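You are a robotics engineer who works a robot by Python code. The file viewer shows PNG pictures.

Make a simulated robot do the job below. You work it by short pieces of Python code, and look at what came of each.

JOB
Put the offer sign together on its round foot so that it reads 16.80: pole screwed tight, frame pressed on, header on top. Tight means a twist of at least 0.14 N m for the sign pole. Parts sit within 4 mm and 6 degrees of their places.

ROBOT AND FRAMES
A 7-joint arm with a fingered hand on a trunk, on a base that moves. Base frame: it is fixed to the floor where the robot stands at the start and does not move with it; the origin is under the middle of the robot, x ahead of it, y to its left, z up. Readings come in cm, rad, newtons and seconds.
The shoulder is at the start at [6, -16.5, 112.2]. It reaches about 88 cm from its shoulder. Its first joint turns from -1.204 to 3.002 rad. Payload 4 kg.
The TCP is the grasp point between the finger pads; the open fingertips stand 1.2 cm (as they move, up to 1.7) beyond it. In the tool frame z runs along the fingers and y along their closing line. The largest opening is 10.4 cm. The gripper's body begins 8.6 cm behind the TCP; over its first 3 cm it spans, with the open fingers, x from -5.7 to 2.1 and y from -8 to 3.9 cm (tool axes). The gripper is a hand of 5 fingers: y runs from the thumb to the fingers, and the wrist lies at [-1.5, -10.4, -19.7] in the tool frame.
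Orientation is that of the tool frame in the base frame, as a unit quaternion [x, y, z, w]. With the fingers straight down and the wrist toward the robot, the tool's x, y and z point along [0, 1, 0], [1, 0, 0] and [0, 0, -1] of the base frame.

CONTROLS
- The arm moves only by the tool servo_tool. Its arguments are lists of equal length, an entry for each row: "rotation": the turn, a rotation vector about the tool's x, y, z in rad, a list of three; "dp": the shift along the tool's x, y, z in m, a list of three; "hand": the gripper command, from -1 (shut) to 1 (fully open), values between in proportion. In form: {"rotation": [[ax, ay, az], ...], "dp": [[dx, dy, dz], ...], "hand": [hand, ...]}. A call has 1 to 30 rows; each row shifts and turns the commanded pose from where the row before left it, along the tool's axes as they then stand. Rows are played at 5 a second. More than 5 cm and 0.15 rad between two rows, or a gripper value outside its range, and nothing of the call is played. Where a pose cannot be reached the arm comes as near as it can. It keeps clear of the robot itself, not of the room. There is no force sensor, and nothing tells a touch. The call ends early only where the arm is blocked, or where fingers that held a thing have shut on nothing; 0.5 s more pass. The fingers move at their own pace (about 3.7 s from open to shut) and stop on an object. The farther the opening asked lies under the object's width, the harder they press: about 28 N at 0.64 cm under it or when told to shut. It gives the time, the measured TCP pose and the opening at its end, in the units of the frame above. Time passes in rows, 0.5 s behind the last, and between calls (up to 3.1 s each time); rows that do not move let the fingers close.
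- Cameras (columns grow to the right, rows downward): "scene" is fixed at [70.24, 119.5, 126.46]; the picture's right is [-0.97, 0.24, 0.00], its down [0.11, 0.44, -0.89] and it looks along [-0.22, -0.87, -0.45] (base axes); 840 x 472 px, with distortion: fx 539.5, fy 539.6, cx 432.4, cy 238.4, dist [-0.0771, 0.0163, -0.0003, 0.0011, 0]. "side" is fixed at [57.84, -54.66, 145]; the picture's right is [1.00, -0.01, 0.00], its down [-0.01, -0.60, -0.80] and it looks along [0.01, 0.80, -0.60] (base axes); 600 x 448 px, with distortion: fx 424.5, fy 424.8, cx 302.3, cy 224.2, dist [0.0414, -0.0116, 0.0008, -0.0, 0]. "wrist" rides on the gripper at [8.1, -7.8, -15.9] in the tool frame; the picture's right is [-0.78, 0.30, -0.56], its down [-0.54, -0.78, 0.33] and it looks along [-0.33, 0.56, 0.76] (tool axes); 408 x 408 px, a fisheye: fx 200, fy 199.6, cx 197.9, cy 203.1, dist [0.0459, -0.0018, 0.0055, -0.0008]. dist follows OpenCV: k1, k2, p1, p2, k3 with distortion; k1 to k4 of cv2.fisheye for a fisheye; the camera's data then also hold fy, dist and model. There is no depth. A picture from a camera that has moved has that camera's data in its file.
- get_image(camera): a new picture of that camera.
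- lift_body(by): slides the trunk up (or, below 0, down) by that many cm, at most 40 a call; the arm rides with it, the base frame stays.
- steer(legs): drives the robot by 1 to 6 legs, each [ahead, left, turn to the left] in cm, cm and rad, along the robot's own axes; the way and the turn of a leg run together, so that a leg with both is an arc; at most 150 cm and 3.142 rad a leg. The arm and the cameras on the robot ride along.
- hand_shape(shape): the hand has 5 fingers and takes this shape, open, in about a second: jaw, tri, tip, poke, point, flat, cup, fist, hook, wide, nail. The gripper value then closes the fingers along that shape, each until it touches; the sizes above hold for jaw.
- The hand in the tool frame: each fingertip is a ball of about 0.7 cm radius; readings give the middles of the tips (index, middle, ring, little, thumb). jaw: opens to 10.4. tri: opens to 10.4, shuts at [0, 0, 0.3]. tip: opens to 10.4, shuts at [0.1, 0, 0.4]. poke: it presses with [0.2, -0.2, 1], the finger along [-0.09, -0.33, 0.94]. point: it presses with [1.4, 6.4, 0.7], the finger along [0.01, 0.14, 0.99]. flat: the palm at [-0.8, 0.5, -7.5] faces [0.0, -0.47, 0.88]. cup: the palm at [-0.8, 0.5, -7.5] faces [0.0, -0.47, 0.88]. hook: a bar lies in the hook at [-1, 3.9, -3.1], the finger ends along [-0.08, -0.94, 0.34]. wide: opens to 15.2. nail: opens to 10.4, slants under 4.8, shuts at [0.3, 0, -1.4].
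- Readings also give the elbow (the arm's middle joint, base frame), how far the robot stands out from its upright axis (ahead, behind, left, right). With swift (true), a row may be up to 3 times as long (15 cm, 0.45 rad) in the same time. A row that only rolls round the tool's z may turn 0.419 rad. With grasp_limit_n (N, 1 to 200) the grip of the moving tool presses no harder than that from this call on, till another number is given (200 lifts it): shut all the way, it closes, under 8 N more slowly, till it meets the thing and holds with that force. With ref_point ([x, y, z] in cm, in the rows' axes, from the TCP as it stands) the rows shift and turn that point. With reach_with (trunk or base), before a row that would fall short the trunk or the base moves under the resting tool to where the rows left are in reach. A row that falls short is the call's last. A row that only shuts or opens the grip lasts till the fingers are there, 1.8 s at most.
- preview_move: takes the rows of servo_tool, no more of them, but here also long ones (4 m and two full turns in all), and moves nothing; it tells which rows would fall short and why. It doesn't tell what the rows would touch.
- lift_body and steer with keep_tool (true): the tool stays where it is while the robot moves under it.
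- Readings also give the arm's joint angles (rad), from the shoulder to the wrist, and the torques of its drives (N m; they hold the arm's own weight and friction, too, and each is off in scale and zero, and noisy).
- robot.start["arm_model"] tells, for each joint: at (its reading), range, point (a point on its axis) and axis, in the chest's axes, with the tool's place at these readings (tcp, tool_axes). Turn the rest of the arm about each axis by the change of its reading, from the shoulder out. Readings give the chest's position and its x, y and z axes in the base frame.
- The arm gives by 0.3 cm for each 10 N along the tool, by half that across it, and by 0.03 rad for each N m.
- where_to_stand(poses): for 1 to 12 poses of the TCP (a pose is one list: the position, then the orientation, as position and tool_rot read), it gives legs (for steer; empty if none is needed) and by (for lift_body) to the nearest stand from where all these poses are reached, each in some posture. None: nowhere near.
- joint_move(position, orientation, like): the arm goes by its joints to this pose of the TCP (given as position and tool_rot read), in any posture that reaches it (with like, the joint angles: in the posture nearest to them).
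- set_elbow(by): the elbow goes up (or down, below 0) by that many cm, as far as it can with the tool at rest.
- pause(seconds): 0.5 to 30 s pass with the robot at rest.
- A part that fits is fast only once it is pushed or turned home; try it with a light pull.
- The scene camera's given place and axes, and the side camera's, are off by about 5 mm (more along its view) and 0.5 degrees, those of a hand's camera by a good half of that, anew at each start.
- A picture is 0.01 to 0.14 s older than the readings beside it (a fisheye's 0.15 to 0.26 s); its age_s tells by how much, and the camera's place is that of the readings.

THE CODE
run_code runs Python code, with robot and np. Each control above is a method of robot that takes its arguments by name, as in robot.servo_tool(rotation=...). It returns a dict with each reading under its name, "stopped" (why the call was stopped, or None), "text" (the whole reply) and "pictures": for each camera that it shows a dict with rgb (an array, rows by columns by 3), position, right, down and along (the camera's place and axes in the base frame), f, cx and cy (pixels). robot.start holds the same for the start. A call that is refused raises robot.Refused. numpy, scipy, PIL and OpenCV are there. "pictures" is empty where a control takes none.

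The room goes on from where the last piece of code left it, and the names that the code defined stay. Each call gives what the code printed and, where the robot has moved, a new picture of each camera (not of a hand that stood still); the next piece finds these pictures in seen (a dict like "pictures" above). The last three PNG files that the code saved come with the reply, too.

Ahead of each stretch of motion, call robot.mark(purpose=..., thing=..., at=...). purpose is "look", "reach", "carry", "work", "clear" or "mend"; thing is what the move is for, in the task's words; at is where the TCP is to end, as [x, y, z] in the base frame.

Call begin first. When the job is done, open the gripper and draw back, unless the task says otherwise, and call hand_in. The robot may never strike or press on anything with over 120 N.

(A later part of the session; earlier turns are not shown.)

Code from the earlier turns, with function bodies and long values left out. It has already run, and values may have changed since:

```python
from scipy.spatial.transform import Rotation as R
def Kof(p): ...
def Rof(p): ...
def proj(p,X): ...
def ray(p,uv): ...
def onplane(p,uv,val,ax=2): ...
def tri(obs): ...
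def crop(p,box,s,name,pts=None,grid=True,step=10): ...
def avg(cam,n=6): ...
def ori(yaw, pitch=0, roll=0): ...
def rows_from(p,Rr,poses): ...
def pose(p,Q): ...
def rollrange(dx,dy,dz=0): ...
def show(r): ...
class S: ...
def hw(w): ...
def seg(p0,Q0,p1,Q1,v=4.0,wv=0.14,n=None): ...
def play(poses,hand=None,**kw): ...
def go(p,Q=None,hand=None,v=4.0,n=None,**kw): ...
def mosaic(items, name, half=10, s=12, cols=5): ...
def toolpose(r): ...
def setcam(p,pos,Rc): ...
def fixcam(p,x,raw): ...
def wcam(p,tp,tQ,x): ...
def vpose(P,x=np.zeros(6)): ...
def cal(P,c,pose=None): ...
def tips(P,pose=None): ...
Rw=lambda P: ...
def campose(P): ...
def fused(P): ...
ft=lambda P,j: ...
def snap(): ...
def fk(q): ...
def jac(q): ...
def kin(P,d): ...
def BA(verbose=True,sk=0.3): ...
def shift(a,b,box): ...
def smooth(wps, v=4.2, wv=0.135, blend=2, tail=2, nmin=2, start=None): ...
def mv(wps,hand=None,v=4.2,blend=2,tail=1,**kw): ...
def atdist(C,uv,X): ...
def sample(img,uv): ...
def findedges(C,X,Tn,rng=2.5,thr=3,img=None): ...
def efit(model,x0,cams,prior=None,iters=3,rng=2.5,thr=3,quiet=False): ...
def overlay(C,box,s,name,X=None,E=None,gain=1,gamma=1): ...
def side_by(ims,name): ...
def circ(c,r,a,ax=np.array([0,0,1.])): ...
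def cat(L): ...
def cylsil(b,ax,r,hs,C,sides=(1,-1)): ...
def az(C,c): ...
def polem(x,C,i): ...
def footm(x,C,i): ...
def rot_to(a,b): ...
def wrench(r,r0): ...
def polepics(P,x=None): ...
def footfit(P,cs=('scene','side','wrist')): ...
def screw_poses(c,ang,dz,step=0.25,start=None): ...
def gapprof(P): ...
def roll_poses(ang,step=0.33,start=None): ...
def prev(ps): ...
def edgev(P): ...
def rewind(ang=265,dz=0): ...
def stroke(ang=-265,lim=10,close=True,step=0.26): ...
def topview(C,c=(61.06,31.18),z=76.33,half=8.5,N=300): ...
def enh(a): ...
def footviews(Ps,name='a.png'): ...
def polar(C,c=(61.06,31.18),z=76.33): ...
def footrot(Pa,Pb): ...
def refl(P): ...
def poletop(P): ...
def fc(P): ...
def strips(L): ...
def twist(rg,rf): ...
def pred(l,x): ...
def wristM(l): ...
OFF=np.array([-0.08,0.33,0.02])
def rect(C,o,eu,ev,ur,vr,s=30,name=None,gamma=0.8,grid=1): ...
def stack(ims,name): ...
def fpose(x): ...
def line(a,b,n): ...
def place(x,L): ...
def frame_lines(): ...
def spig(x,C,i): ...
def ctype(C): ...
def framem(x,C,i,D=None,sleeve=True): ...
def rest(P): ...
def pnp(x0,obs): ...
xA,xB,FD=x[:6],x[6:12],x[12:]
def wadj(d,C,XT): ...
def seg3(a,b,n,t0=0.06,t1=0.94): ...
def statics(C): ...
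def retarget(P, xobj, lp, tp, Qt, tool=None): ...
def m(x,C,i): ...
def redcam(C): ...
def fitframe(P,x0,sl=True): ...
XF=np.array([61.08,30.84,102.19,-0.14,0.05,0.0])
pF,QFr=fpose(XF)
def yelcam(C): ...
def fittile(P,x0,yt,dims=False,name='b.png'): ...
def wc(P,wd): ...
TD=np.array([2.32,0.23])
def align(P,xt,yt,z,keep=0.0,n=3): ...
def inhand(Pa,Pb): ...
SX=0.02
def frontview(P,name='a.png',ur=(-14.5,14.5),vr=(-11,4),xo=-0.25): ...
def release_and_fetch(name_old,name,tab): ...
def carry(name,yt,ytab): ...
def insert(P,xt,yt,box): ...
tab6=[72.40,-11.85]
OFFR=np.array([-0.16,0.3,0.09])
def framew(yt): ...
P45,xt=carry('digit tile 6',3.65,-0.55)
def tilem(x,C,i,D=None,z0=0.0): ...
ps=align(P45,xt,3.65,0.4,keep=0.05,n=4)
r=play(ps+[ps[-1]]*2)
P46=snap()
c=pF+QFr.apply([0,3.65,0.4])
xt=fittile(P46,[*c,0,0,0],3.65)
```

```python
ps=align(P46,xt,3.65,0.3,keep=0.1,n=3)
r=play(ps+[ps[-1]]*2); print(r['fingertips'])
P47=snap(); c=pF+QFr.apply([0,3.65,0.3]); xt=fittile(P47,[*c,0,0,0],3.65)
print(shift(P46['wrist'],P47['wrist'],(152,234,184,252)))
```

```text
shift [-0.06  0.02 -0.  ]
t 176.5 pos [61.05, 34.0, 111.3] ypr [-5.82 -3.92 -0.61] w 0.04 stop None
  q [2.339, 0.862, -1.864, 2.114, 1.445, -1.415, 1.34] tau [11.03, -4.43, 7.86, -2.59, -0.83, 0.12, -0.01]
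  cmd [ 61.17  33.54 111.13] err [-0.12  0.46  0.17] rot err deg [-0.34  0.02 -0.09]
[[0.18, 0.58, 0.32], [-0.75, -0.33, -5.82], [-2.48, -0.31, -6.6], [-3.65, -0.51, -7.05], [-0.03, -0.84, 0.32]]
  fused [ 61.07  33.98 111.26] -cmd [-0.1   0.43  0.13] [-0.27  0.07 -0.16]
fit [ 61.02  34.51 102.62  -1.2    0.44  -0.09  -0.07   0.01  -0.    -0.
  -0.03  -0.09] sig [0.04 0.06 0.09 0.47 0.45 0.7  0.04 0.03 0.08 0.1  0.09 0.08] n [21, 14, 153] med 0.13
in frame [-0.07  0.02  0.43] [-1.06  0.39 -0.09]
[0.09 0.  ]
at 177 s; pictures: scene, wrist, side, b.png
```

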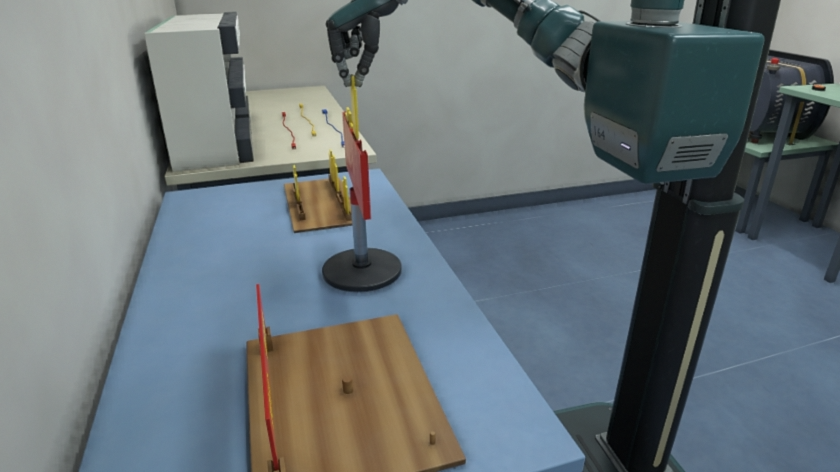

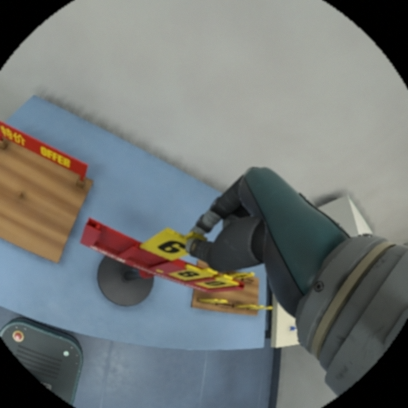

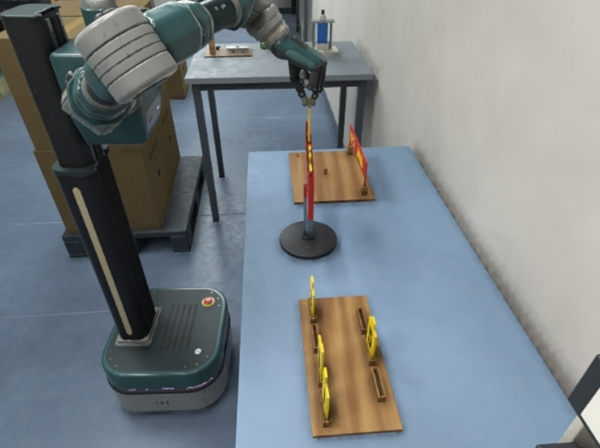

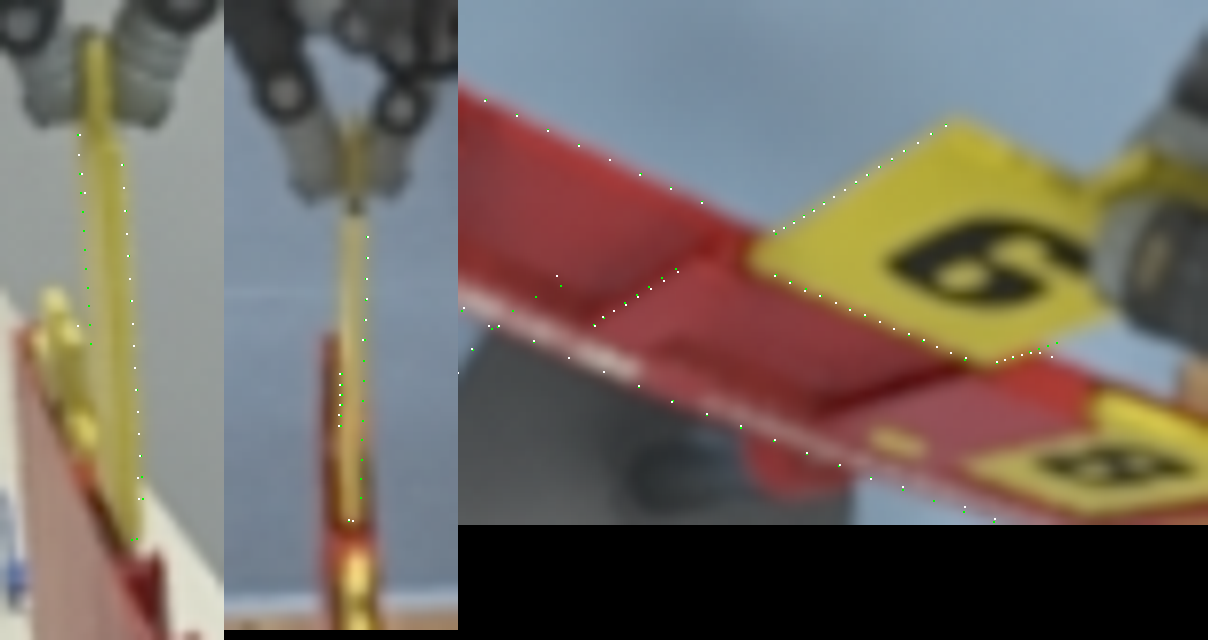

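```python
def insert(P,xt,yt,box):
    rfree=S.r; p,Q=fpose(xt); e=QFr.inv().apply(p-pF)-[0,yt,0]; top=QFr.inv().apply(p+Q.apply([0,0,8.5])-pF)-[0,yt,0]
    Qn=R.from_euler('z',-0.8*(xt[3]-XF[3]),degrees=True)*S.R
    p1=S.p+[(SX-e[0])*0.9,-e[1]*0.8,-0.05]; p2=np.array([p1[0],p1[1],S.p[2]-e[2]-0.65]); zb=S.p[2]-e[2]-7.72
    ps=[(p1,Qn)]+seg(p1,Qn,p2,Qn,n=3)
    r=play(ps+[ps[-1]]); w=wrench(r,rfree); Pn=snap(); sh=shift(P['wrist'],Pn['wrist'],box); print('shift',sh)
    if w[2]>2.5 or np.abs(sh).max()>1.3:
        c=pF+QFr.apply([0,yt,-0.3]); S.xt=fittile(Pn,[*c,0,0,0],yt); return Pn,False
    d=-(top-e)[:2]*0.7; rfree=S.r
    r=mv([(p2+[d[0],d[1],-0.8],None,0.8),([p2[0]+d[0],p2[1]+d[1],zb+0.63],None,1.0),([p2[0]+d[0],p2[1]+d[1],zb],None,0.32)],blend=1,tail=1); wrench(r,rfree); print(r['fingertips'])
    Pn=snap(); frontview(Pn); return Pn,True
P48,ok=insert(P47,xt,3.65,(152,234,184,252)); print(ok)
```

```text
t 177.7 pos [61.12, 33.72, 110.1] ypr [-5.02 -3.82 -0.24] w 0.04 stop None
  q [2.318, 0.88, -1.873, 2.135, 1.419, -1.395, 1.339] tau [11.48, -4.9, 8.12, -2.39, -0.79, 0.12, -0.04]
  cmd [ 61.24  33.53 110.05] err [-0.12  0.19  0.05] rot err deg [ 0.05  0.08 -0.12]
  ext F [ 0.79 -0.77 -0.75] M [0.15 0.01 0.06] dtau [ 0.45 -0.47  0.26  0.2   0.04  0.   -0.03]
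  fused [ 61.02  33.79 110.1 ] -cmd [-0.22  0.26  0.05] [-0.06  0.13 -0.13]
shift [-0.01 -0.07]
t 180.3 pos [61.03, 33.97, 103.39] ypr [-4.86 -4.22 -0.15] w 0.04 stop None
  q [2.21, 0.897, -1.951, 2.227, 1.236, -1.321, 1.461] tau [8.14, -4.25, 4.11, -0.78, 0.28, -0.14, -0.15]
  cmd [ 61.2   33.52 102.98] err [-0.17  0.45  0.41] rot err deg [ 0.1  -0.32  0.05]
  ext F [0.88 2.12 9.74] M [-0.33  0.16 -0.22] dtau [-3.34  0.65 -4.01  1.61  1.07 -0.26 -0.11]
[[0.18, 0.58, 0.32], [-0.75, -0.33, -5.82], [-2.48, -0.31, -6.6], [-3.65, -0.51, -7.05], [0.0, -0.71, 0.35]]
  fused [ 61.08  33.96 103.47] -cmd [-0.12  0.44  0.49] [ 0.09 -0.3   0.03]
True
at 180 s; pictures: scene, wrist, side, a.png
```

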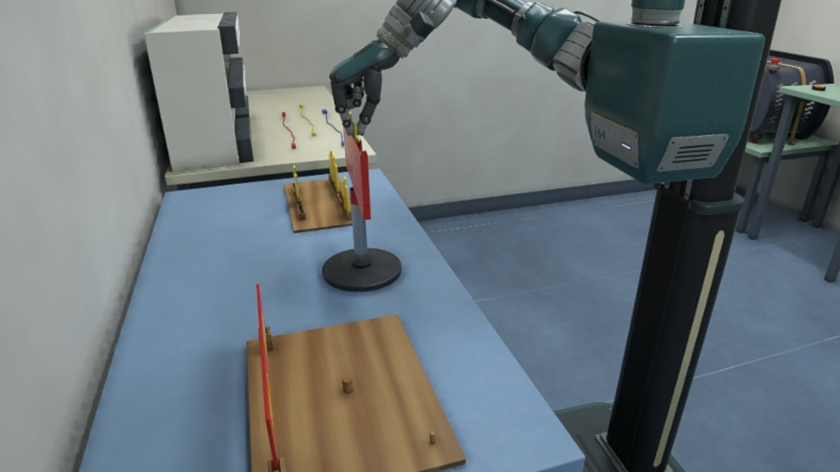

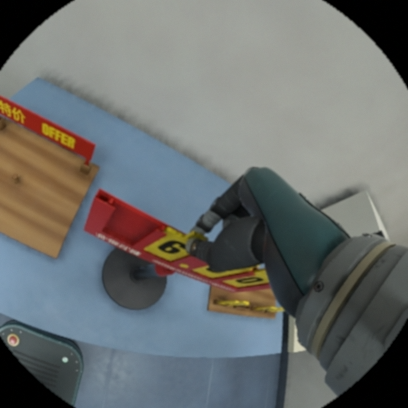

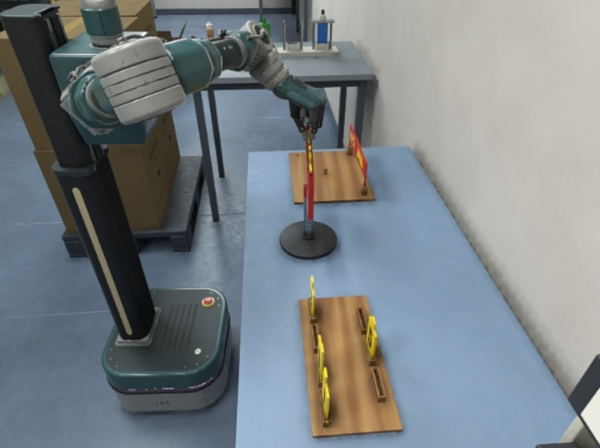

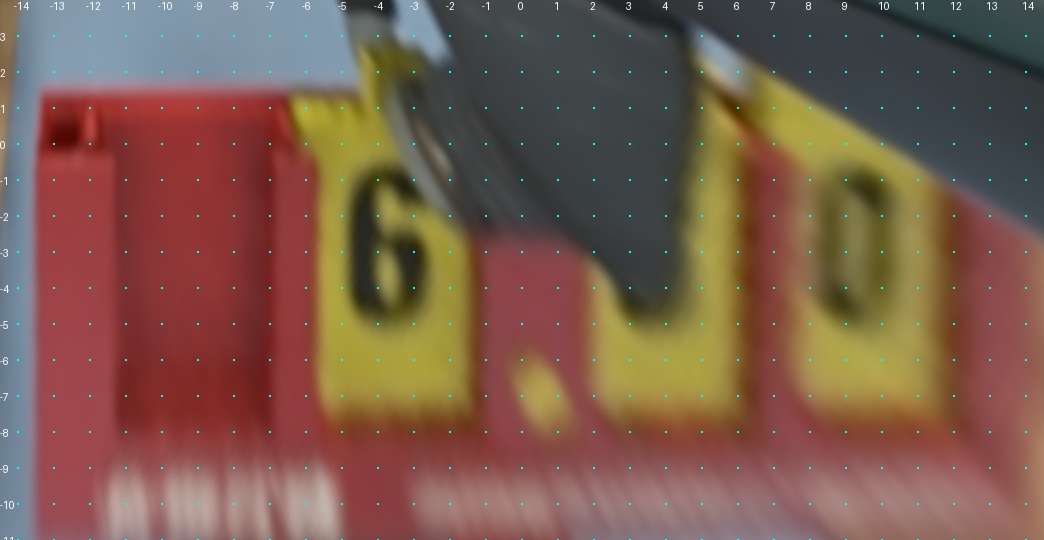

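```python
def release_and_fetch(name_old,name,tab):
    robot.mark(purpose='clear',thing=name_old,at=[float(v) for v in S.p+OFF+[0,0,3]])
    p=S.p+[0,0,0.3]
    play([(p,S.R),(p,S.R)],[-1,hw(2.1)])
    g=np.array([tab[0]+0.22,tab[1]-0.03,84.65]); robot.mark(purpose='reach',thing=name,at=g.tolist()); g=g-OFFR; Qg=ori(3.9)
    wp=[(p+[0,0,3.4],S.R,1.7),([p[0]+(g[0]-p[0])*0.3,14,106.6],Qg),(g+[0,0,7],Qg),(g+[0,0,2.4],Qg,2.0),(g,Qg,1.0)]
    r=play(smooth(wp,tail=2)); print(r['fingertips'])
    P=snap(); crop(cal(P,'wrist'),(130,190,250,290),6,'a.png',pts=np.array([[tab[0],tab[1],85.2]])); return P
OFFR=np.array([-0.12,0.27,0.09])
P49=release_and_fetch('digit tile 6','digit tile 1',[62.60,-14.6])
```

```text
t 182.4 pos [61.05, 33.86, 103.27] ypr [-4.86 -3.91 -0.32] w 1.78 stop None
  q [2.208, 0.895, -1.951, 2.225, 1.241, -1.325, 1.459] tau [11.51, -4.26, 8.3, -1.83, -0.84, 0.0, -0.04]
  cmd [ 61.2   33.52 103.28] err [-0.15  0.34 -0.01] rot err deg [-0.04  0.01  0.04]
t 188.2 pos [62.92, -14.64, 84.62] ypr [3.81 0.   0.  ] w 1.78 stop None
  q [1.738, 1.459, -2.035, 1.131, 2.077, -0.735, -0.609] tau [8.87, -3.0, 9.31, -0.31, 0.32, 0.32, -0.02]
  cmd [ 62.94 -14.9   84.56] err [-0.02  0.26  0.06] rot err deg [ 0.    0.   -0.09]
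[[0.03, 1.85, 0.42], [-0.9, -0.45, -4.7], [-2.54, -0.74, -5.62], [-3.6, -0.79, -6.14], [0.09, -1.76, 0.38]]
  fused [ 62.88 -14.62  84.67] -cmd [-0.06  0.28  0.11] [-0.03  0.02 -0.05]
at 188 s; pictures: scene, wrist, side, a.png
```

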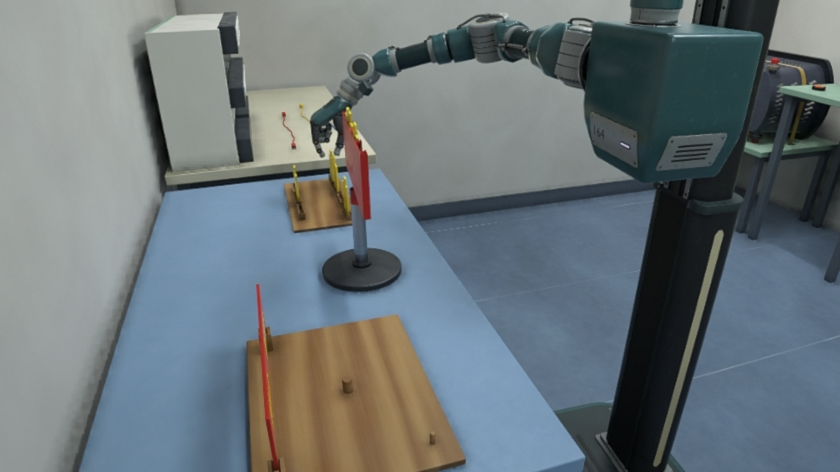

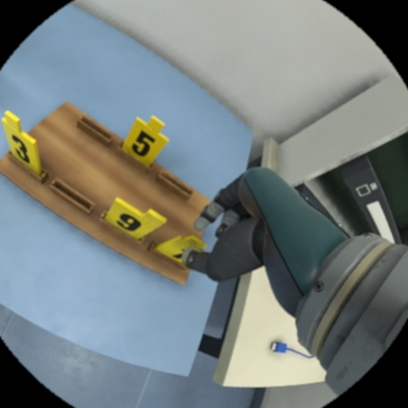

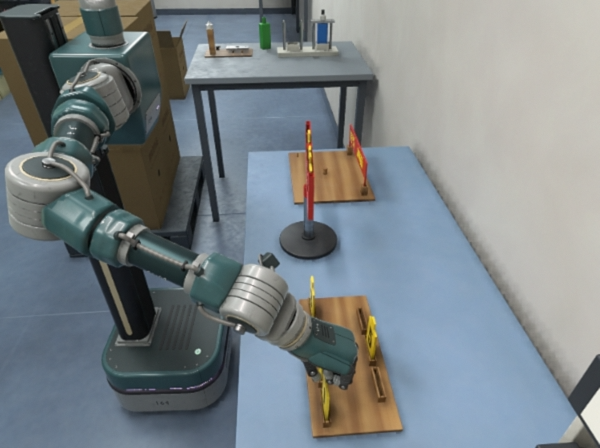

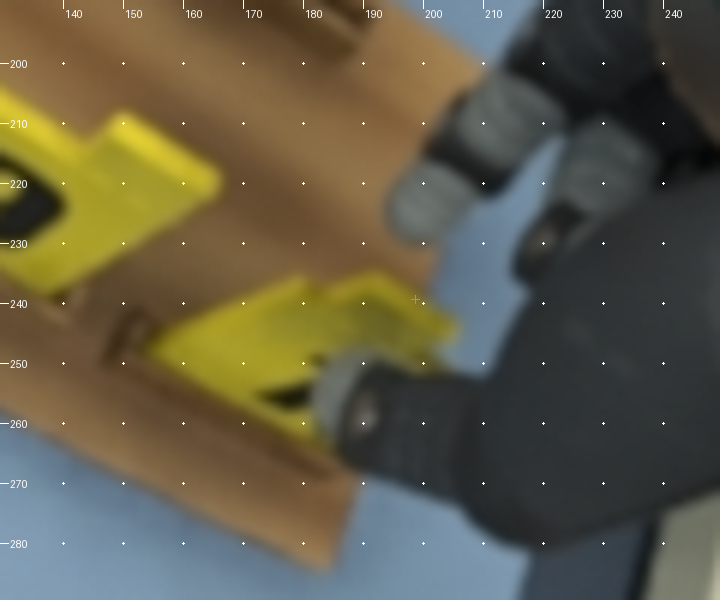

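```python
P50,xt=carry('digit tile 1',9.15,1.15)
```

```text
t 189.5 pos [62.93, -14.64, 84.62] ypr [3.81 0.   0.  ] w 0.0 stop None
  q [1.738, 1.459, -2.035, 1.131, 2.077, -0.735, -0.609] tau [8.56, -3.5, 8.94, -0.31, 0.29, 0.39, -0.03]
  cmd [ 62.94 -14.9   84.56] err [-0.01  0.26  0.06] rot err deg [ 0.    0.   -0.09]
[[0.15, 0.37, 0.43], [-0.88, -0.34, -5.11], [-2.53, -0.73, -5.91], [-3.65, -0.84, -6.51], [0.06, -0.88, 0.31]]
t 196.5 pos [61.31, 41.34, 112.01] ypr [-0.81 -0.89  0.25] w 0.0 stop None
  q [2.213, 0.684, -1.703, 2.004, 1.491, -1.456, 1.344] tau [12.26, -3.1, 8.21, -2.41, -0.75, 0.15, -0.03]
  cmd [ 61.41  40.81 111.92] err [-0.1   0.53  0.09] rot err deg [0.25 0.11 0.19]
[[0.37, 0.41, 0.37], [-0.87, -0.2, -5.81], [-2.49, -0.41, -6.58], [-3.77, -0.64, -7.04], [0.21, -0.89, 0.31]] [40.48, 9.8, 128.76]
  fused [ 61.41  41.31 112.05] -cmd [-0.    0.5   0.13] [0.22 0.08 0.21]
fit [ 60.72  40.63 103.13   7.3    4.03   2.85  -0.08  -0.07   0.01  -0.09
  -0.05   0.05] sig [0.03 0.07 0.06 0.43 0.41 0.75 0.05 0.06 0.09 0.11 0.1  0.09] n [30, 22, 132] med 0.16
in frame [-0.39  0.64  0.94] [7.44 3.98 2.84]
at 197 s; pictures: scene, wrist, side, b.png
```

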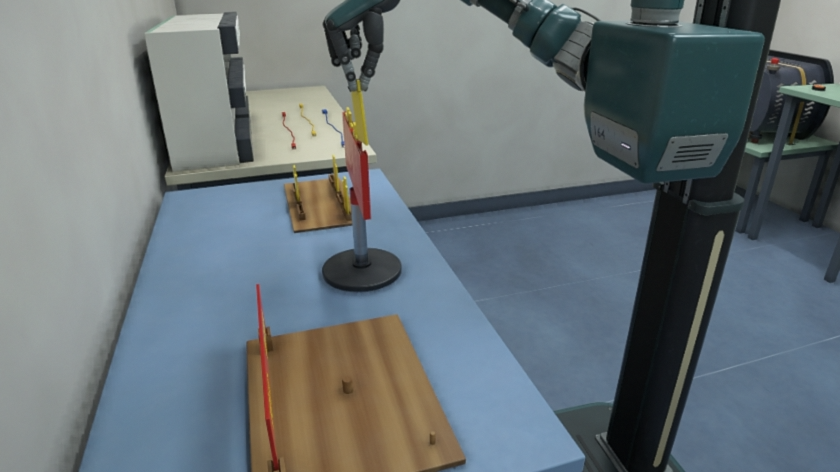

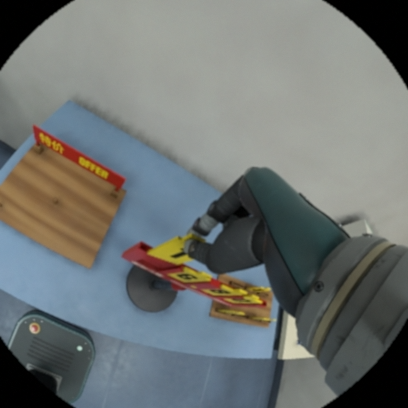

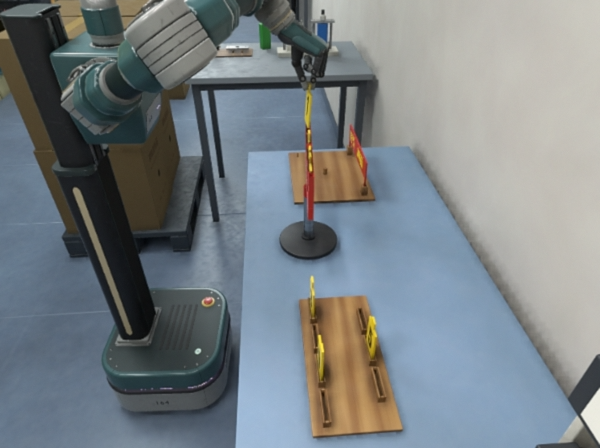

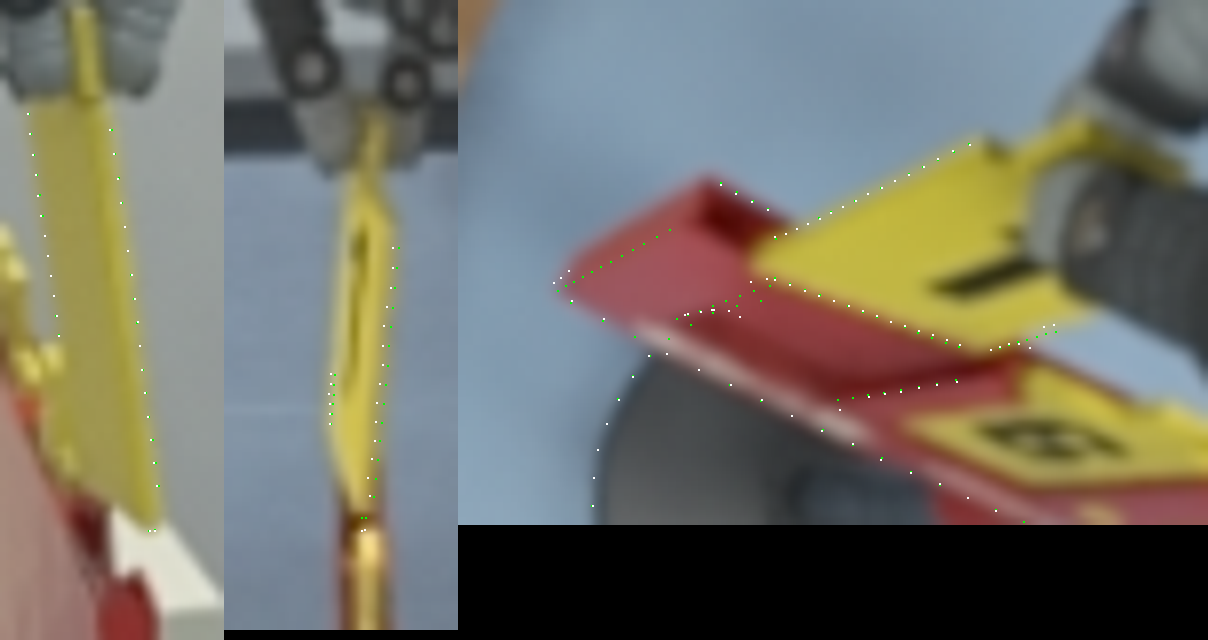

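```python
def framew(yt):
    W,T_,H=FD[:3]; L=[line([T_,W,-.5],[T_,W,-H+1.5],12),line([-T_,-W,-3.5],[-T_,-W,-H+.6],8),line([-T_,-W+.5,-H],[-T_,W-.5,-H],30),line([T_,W-1.4,0],[T_,W-.4,0],4),line([-T_,7.05,-.6],[-T_,7.05,-6],8)]
    return place(XF,L)
xt=fittile(P50,xt[:6],9.15)
ps=align(P50,xt,9.15,0.35,keep=0.15,n=4)
r=play(ps+[ps[-1]]*2); print(r['fingertips'])
P51=snap(); c=pF+QFr.apply([0,9.15,0.4]); xt=fittile(P51,[*c,0,0,0],9.15)
print(shift(P50['wrist'],P51['wrist'],(164,246,184,259)))
```

```text
fit [ 60.71  40.72 103.15   7.25   4.21   2.92  -0.11   0.05   0.05  -0.23
  -0.11   0.05] sig [0.04 0.07 0.06 0.43 0.41 0.77 0.05 0.05 0.1  0.11 0.11 0.09] n [30, 22, 135] med 0.14
in frame [-0.4   0.73  0.96] [7.39 4.16 2.91]
shift [-0.09 -0.43 -0.61]
t 197.8 pos [61.08, 40.9, 111.38] ypr [-6.88 -5.09 -2.21] w 0.0 stop None
  q [2.234, 0.648, -1.74, 2.058, 1.408, -1.527, 1.501] tau [12.42, -1.64, 7.97, -2.68, -0.81, -0.03, -0.08]
  cmd [ 61.32  40.38 111.31] err [-0.24  0.52  0.07] rot err deg [-0.29 -0.2   0.17]
[[0.37, 0.41, 0.37], [-0.87, -0.2, -5.81], [-2.49, -0.41, -6.58], [-3.77, -0.64, -7.04], [0.21, -0.89, 0.31]]
  fused [ 61.24  40.91 111.38] -cmd [-0.08  0.53  0.06] [-0.14 -0.22  0.21]
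fit [ 61.14  39.9  102.18   0.98  -0.1   -0.16  -0.14   0.06   0.05  -0.16
  -0.21  -0.02] sig [0.04 0.08 0.07 0.44 0.44 0.86 0.07 0.07 0.1  0.14 0.14 0.09] n [30, 20, 135] med 0.15
in frame [ 0.04 -0.09 -0.01] [ 1.12 -0.15 -0.16]
[-0.01 -0.  ]
at 198 s; pictures: scene, wrist, side, b.png
```

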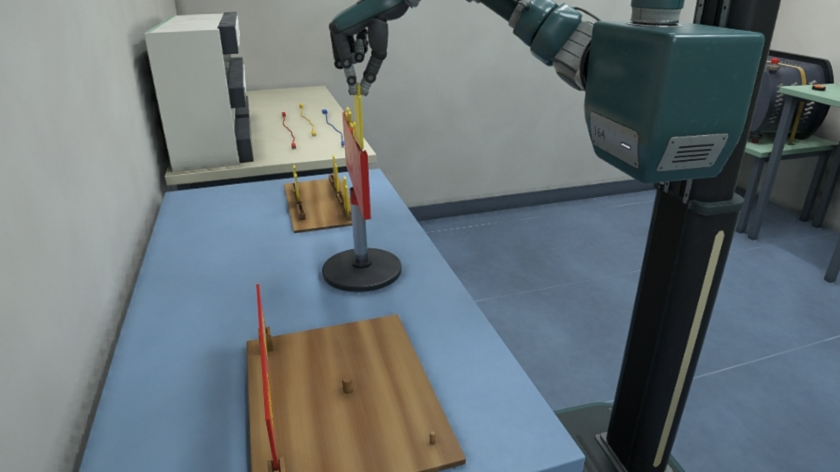

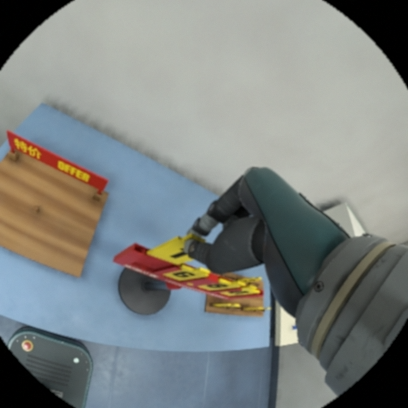

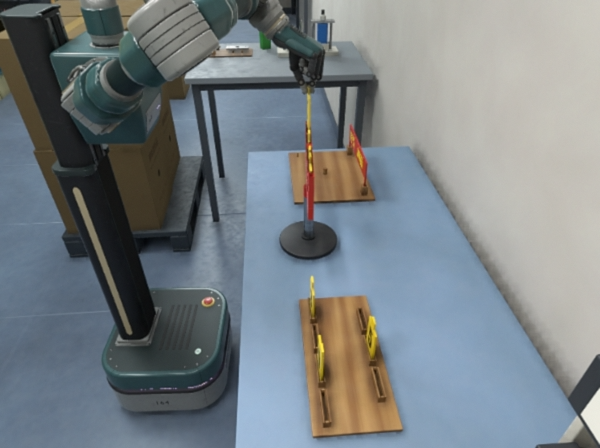

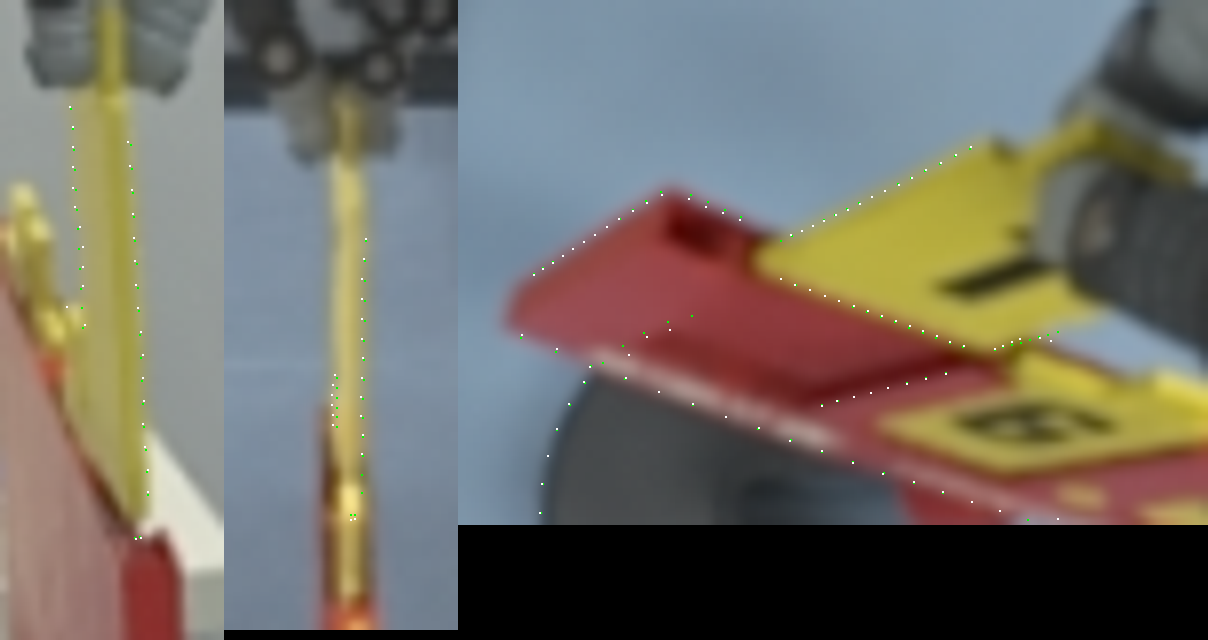

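```python
c=pF+QFr.apply([0.0,9.15,0.35]); xt=np.array([*c,0.9,0.4,0.3])
P52,ok=insert(P51,xt,9.15,(164,246,184,259)); print(ok)
```

```text
t 199.0 pos [61.33, 40.56, 110.35] ypr [-7.95 -5.01 -1.93] w 0.0 stop None
  q [2.22, 0.649, -1.751, 2.073, 1.389, -1.529, 1.531] tau [12.76, -1.47, 7.79, -2.26, -0.91, -0.06, -0.01]
  cmd [ 61.34  40.38 110.31] err [-0.01  0.18  0.04] rot err deg [ 0.   -0.16 -0.04]
  ext F [0.92 0.45 0.64] M [-0.08  0.33  0.01] dtau [ 0.34  0.17 -0.18  0.42 -0.1  -0.03  0.07]
  fused [ 61.28  40.62 110.38] -cmd [-0.06  0.24  0.07] [ 0.04 -0.15 -0.01]
shift [-0.16  0.17]
t 201.5 pos [61.34, 40.73, 103.65] ypr [-7.79 -5.24 -1.84] w 0.0 stop None
  q [2.115, 0.651, -1.836, 2.162, 1.229, -1.471, 1.656] tau [9.58, -1.35, 4.89, -1.36, -0.08, -0.2, -0.2]
  cmd [ 61.3   40.41 103.24] err [0.04 0.32 0.41] rot err deg [ 0.06 -0.41  0.13]
  ext F [-0.68  1.53  7.56] M [-0.05 -0.06 -0.14] dtau [-3.18  0.12 -2.9   0.9   0.83 -0.14 -0.19]
[[0.37, 0.41, 0.37], [-0.87, -0.2, -5.81], [-2.49, -0.41, -6.58], [-3.77, -0.64, -7.04], [0.21, -0.89, 0.31]]
  fused [ 61.33  40.69 103.7 ] -cmd [0.03 0.28 0.45] [ 0.09 -0.4   0.02]
True
at 202 s; pictures: scene, wrist, side, a.png
```

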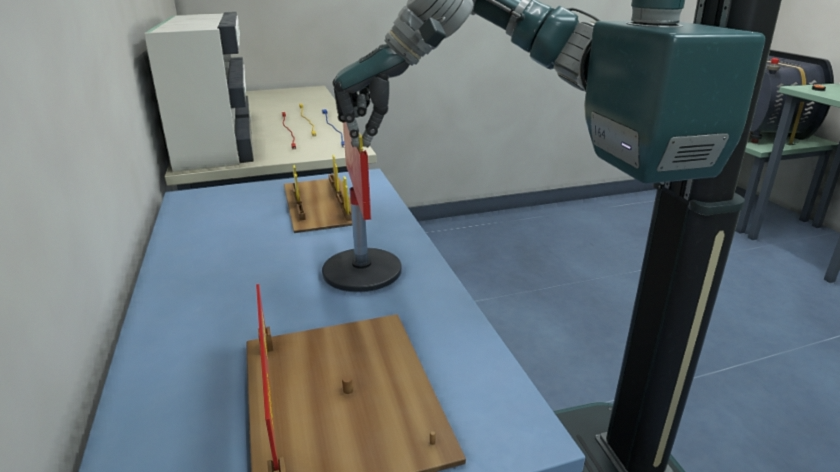

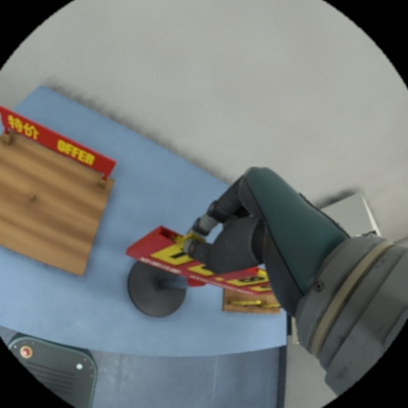

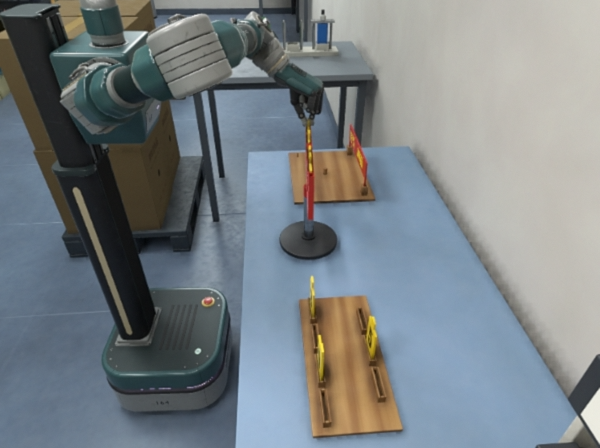

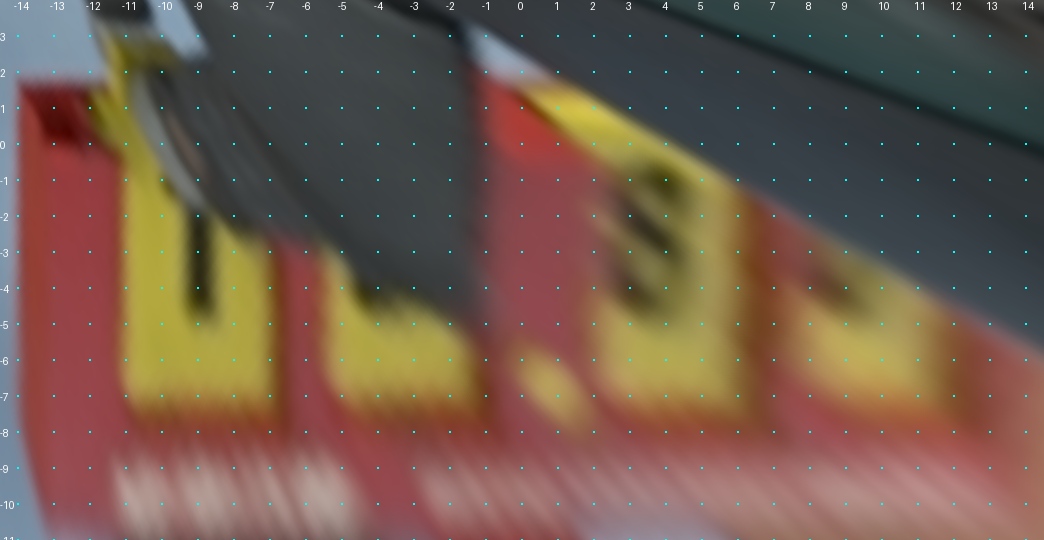

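```python
robot.mark(purpose='clear',thing='digit tile 1',at=[float(v) for v in S.p+OFF+[0,0,3.5]])
p=S.p+[0,0,0.3]
play([(p,S.R),(p,S.R)],[-1,hw(2.3)])
g=np.array([77.35,64.22,84.7]); robot.mark(purpose='reach',thing='header',at=g.tolist()); g=g-np.array([0.0,0.29,-0.03]); Qg=ori(4.0)
r=mv([(p+[0,0,3.4],S.R,1.7),([66,48,106],Qg),(g+[0,0,8],Qg),(g+[0,0,3.6],Qg,2.2),(g,Qg,1.2)],tail=2); print(r['fingertips'])
P53=snap()
HD=np.array([13.42,0.22,5.2,12.7,0.4,10.6])  # half width, half thickness, plate height, leg y, leg half width, total height
def head_lines():
    W,T_,H,ly,lw,L_=HD; L=[line([T_,-W,0],[T_,W,0],40),line([-T_,-W,-H],[-T_,W,-H],40)]
    for s in(1,-1):
        L+=[line([-T_,s*W,0],[-T_,s*W,-H],8),line([-T_,s*ly-lw,-H],[-T_,s*ly-lw,-L_],8),line([-T_,s*ly+lw,-H],[-T_,s*ly+lw,-L_],8)]
    return L
xH=np.array([77.13,64.27,86.75,4.0,0,0])
overlay(cal(P53,'wrist'),(55,120,295,320),4.5,'a.png',place(xH,head_lines())[0])
```

```text
t 203.3 pos [61.28, 40.7, 103.54] ypr [-7.95 -5.02 -2.09] w 2.34 stop None
  q [2.117, 0.651, -1.834, 2.164, 1.236, -1.477, 1.656] tau [12.77, -2.09, 8.14, -1.59, -0.9, -0.1, -0.03]
  cmd [ 61.3   40.41 103.54] err [-0.02  0.29 -0.  ] rot err deg [-0.16 -0.15 -0.05]
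t 208.1 pos [77.43, 64.12, 84.68] ypr [ 3.97  0.01 -0.16] w 2.34 stop None
  q [1.436, -0.068, -1.621, 1.051, 0.867, -1.19, 1.215] tau [19.07, -0.94, 8.08, 1.04, -0.64, 0.16, -0.01]
  cmd [77.35 63.93 84.73] err [ 0.08  0.19 -0.05] rot err deg [-0.16 -0.01 -0.03]
[[-0.03, 1.9, 0.44], [-0.91, -0.38, -4.81], [-2.49, -0.76, -5.52], [-3.61, -0.82, -6.19], [-0.02, -1.95, 0.29]]
  fused [77.31 64.23 84.73] -cmd [-0.04  0.3   0.  ] [-0.18  0.    0.02]
at 208 s; pictures: scene, wrist, side, a.png
```

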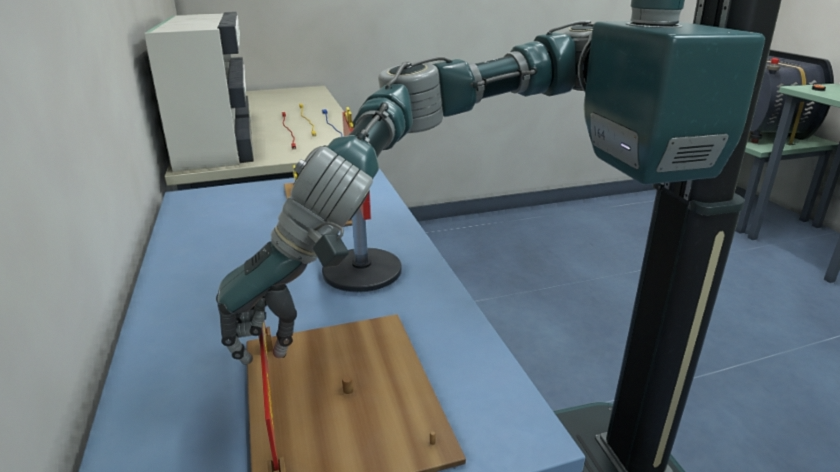

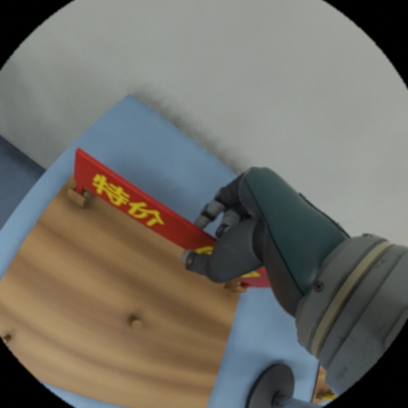

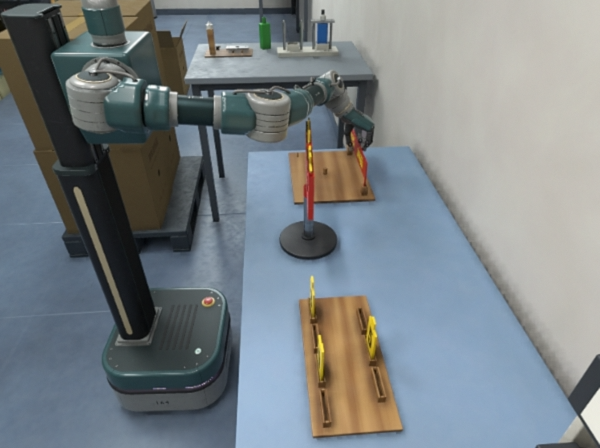

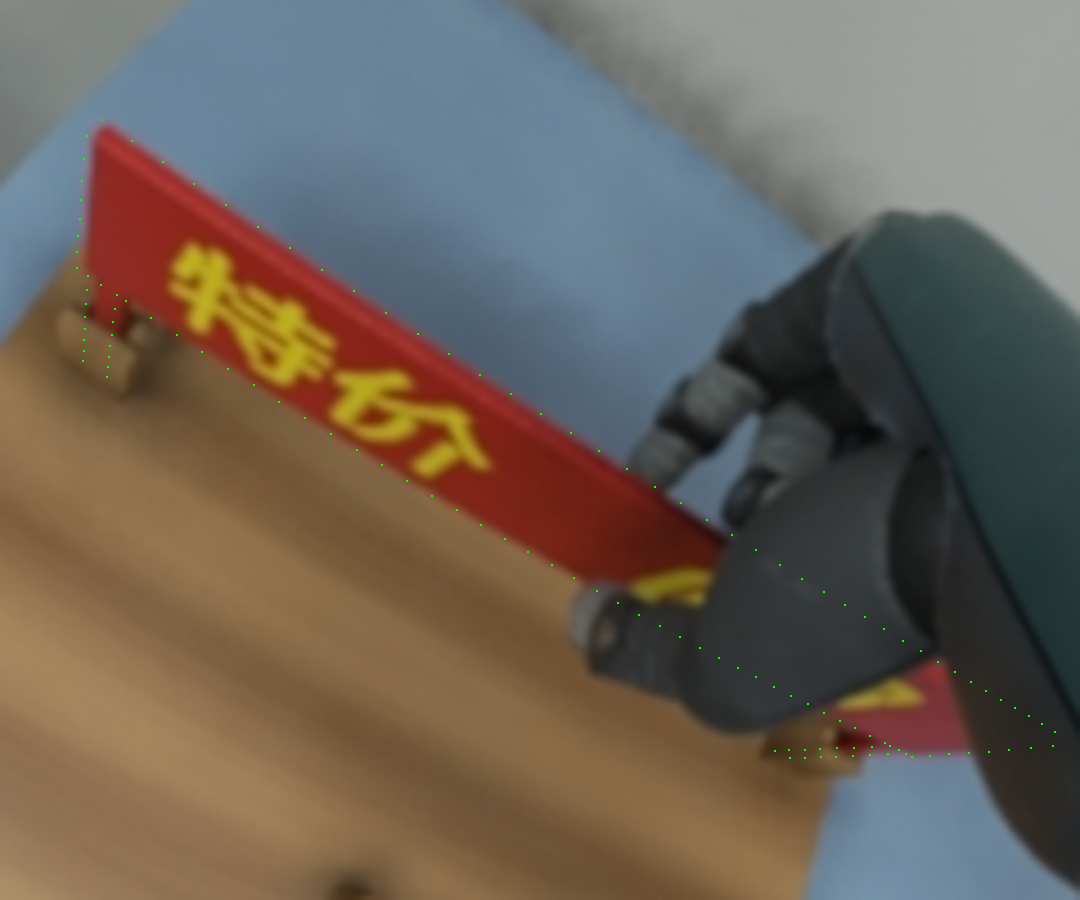

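```python
r=S.r; p,Q=toolpose(r); wr=p+Q.apply([-1.5,-10.4,-19.7]); el=np.array(r['elbow']); print(el,wr,r['chest position'])
pp,QQ,ax,pt=fk(r['joint angles']); ptb=np.array(r['chest position'])+pt@np.array(r['chest axes']); print(ptb)
fa=np.linspace(ptb[4]-ax[4]*8,ptb[5],60); top=np.array([[61.08,y,104.1] for y in np.arange(17,42.2,.5)]+[[61.1,44.3,102.2]])
d=np.linalg.norm(fa[:,None]-top[None],axis=2); i,j=np.unravel_index(d.argmin(),d.shape); print(d.min(),fa[i],top[j])
print(shift(P52['side'],P53['side'],(298,178,320,262)),shift(P52['scene'],P53['scene'],(345,225,405,295)))
side_by([overlay(P['side'],(270,70,350,230),5,None) for P in (P49,P53)],'a.png')
```

```text
[ 51.38  34.12 107.98] [ 67.16  61.96 104.39] [12.26, 45.83, 112.6]
[[ 18.1   36.71 112.61]
 [ 18.16  29.71 112.62]
 [ 28.22  30.48 111.24]
 [ 51.58  34.27 107.93]
 [ 57.67  42.63 106.67]
 [ 66.8   62.26 104.38]
 [ 70.11  62.48 100.  ]]
4.196387039635432 [ 58.08  43.63 106.54] [ 61.08  42.   104.1 ]
[ 0.11 -0.11] [0.04 0.01]
at 208 s; pictures: a.png
```

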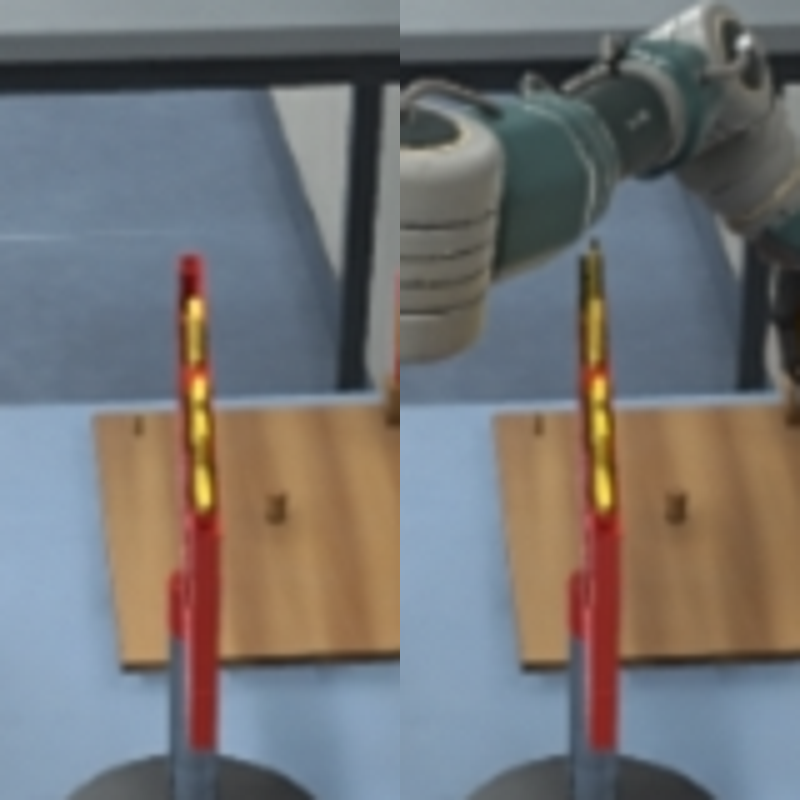

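```python
r0=S.r
r=robot.set_elbow(by=7); show(r); S.r=r; print(r['elbow'])
P54=snap()
print(shift(P53['side'],P54['side'],(298,135,320,262)),shift(P49['side'],P54['side'],(298,150,320,262)),shift(P53['wrist'],P54['wrist'],(70,140,170,240)))
side_by([overlay(P['side'],(285,100,335,230),6,None) for P in (P49,P53,P54)],'a.png')
```

```text
t 209.2 pos [77.41, 64.09, 84.66] ypr [ 3.97  0.01 -0.16] w 2.34 stop None
  q [1.583, -0.089, -1.864, 1.058, 1.082, -1.07, 1.307] tau [18.61, 0.33, 8.15, -0.58, -0.72, 0.15, -0.03]
[51.59, 34.96, 112.14]
  fused [77.29 64.2  84.71] -cmd [-0.06  0.27 -0.02] [-0.17  0.    0.02]
[-0.01  0.  ] [ 0.01 -0.02] [-0.63 -0.19]
at 209 s; pictures: scene, wrist, side, a.png
```

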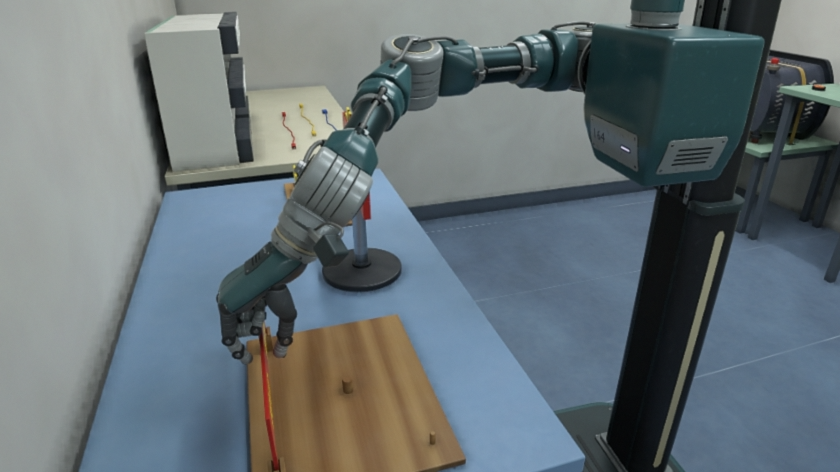

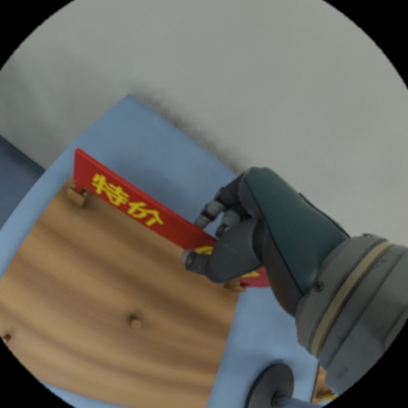

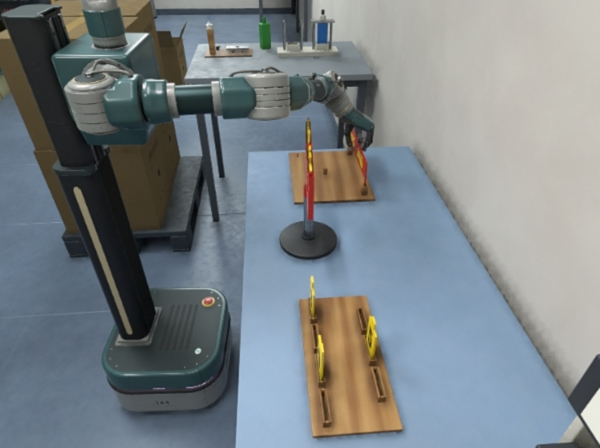

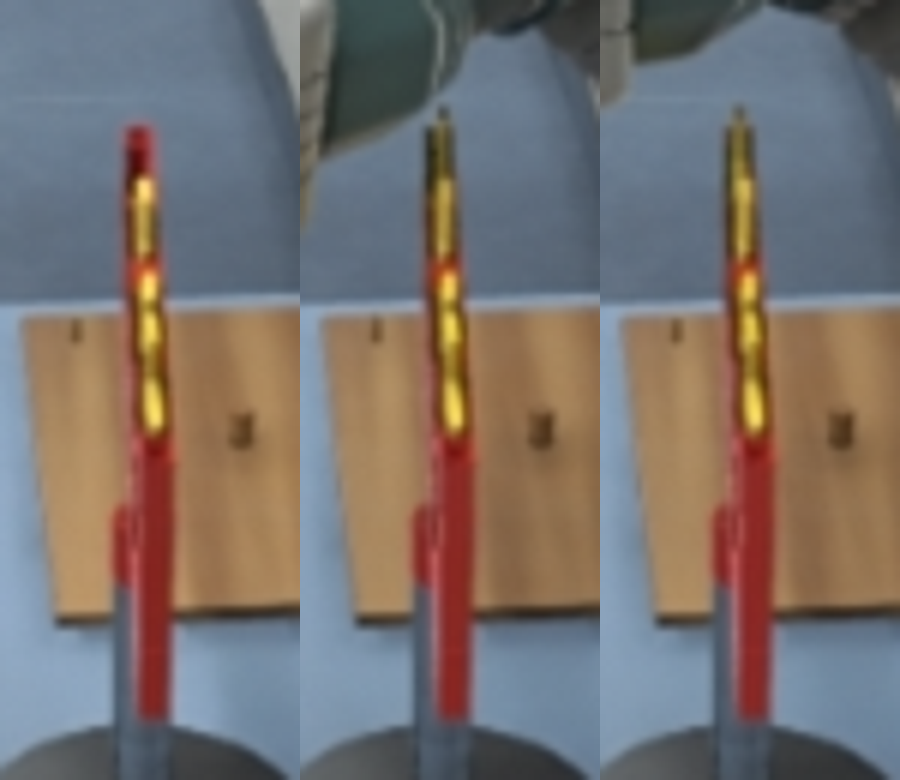

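```python
p=S.p+[0.03,-0.08,0]
r=play([(p,S.R)]*3,[S.h,-1,-1],grasp_limit_n=10); print(r['fingertips'],r['elbow'])
t=pF+QFr.apply([0.22,0,10.3]); robot.mark(purpose='carry',thing='header',at=[float(t[0]),float(t[1]),107.5])
t=t-OFF; Qi=ori(-1.5,-1.5)
r=mv([(p+[0,0,4.5],None,1.3),([74.5,59,106],None,3.5),([66,38,116],Qi,3.3),(t+[0.3,0.5,2.8],Qi,2.6),(t,Qi,1.0)],tail=3,blend=3); print(r['fingertips'],r['elbow'])
P55=snap()
crop(cal(P55,'wrist'),(50,120,290,320),4.5,'a.png')
crop(cal(P55,'scene'),(315,30,405,175),7,'b.png')
crop(cal(P55,'side'),(280,60,340,190),8,'c.png')
```

```text
t 210.9 pos [77.42, 64.22, 84.51] ypr [ 3.97  0.01 -0.16] w 0.13 stop None
  q [1.571, -0.084, -1.838, 1.056, 1.063, -1.084, 1.295] tau [19.22, -0.38, 8.07, -0.24, -0.8, 0.13, -0.02]
  cmd [77.38 63.85 84.73] err [ 0.04  0.37 -0.22] rot err deg [-0.16 -0.01 -0.03]
[[0.09, 0.63, 0.33], [-0.91, -0.43, -5.05], [-2.5, -0.65, -5.78], [-3.6, -0.78, -6.44], [0.02, -0.88, 0.29]] [51.74, 34.79, 111.62]
t 218.0 pos [61.29, 30.9, 112.7] ypr [-1.62 -1.3  -0.14] w 0.0 stop None
  q [1.963, 0.962, -1.375, 2.049, 1.403, -1.635, 1.093] tau [12.39, -2.97, 8.2, -1.35, -0.72, 0.24, -0.06]
  cmd [ 61.39  30.51 112.47] err [-0.1   0.39  0.23] rot err deg [-0.14  0.21 -0.12]
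[[0.09, 0.63, 0.33], [-0.76, -0.3, -5.92], [-2.54, -0.45, -6.67], [-3.7, -0.61, -7.15], [-0.05, -0.87, 0.32]] [37.69, 2.75, 120.76]
  fused [ 61.24  30.89 112.72] -cmd [-0.15  0.38  0.25] [-0.13  0.25 -0.14]
at 218 s; pictures: scene, wrist, side, a.png, b.png, c.png
```

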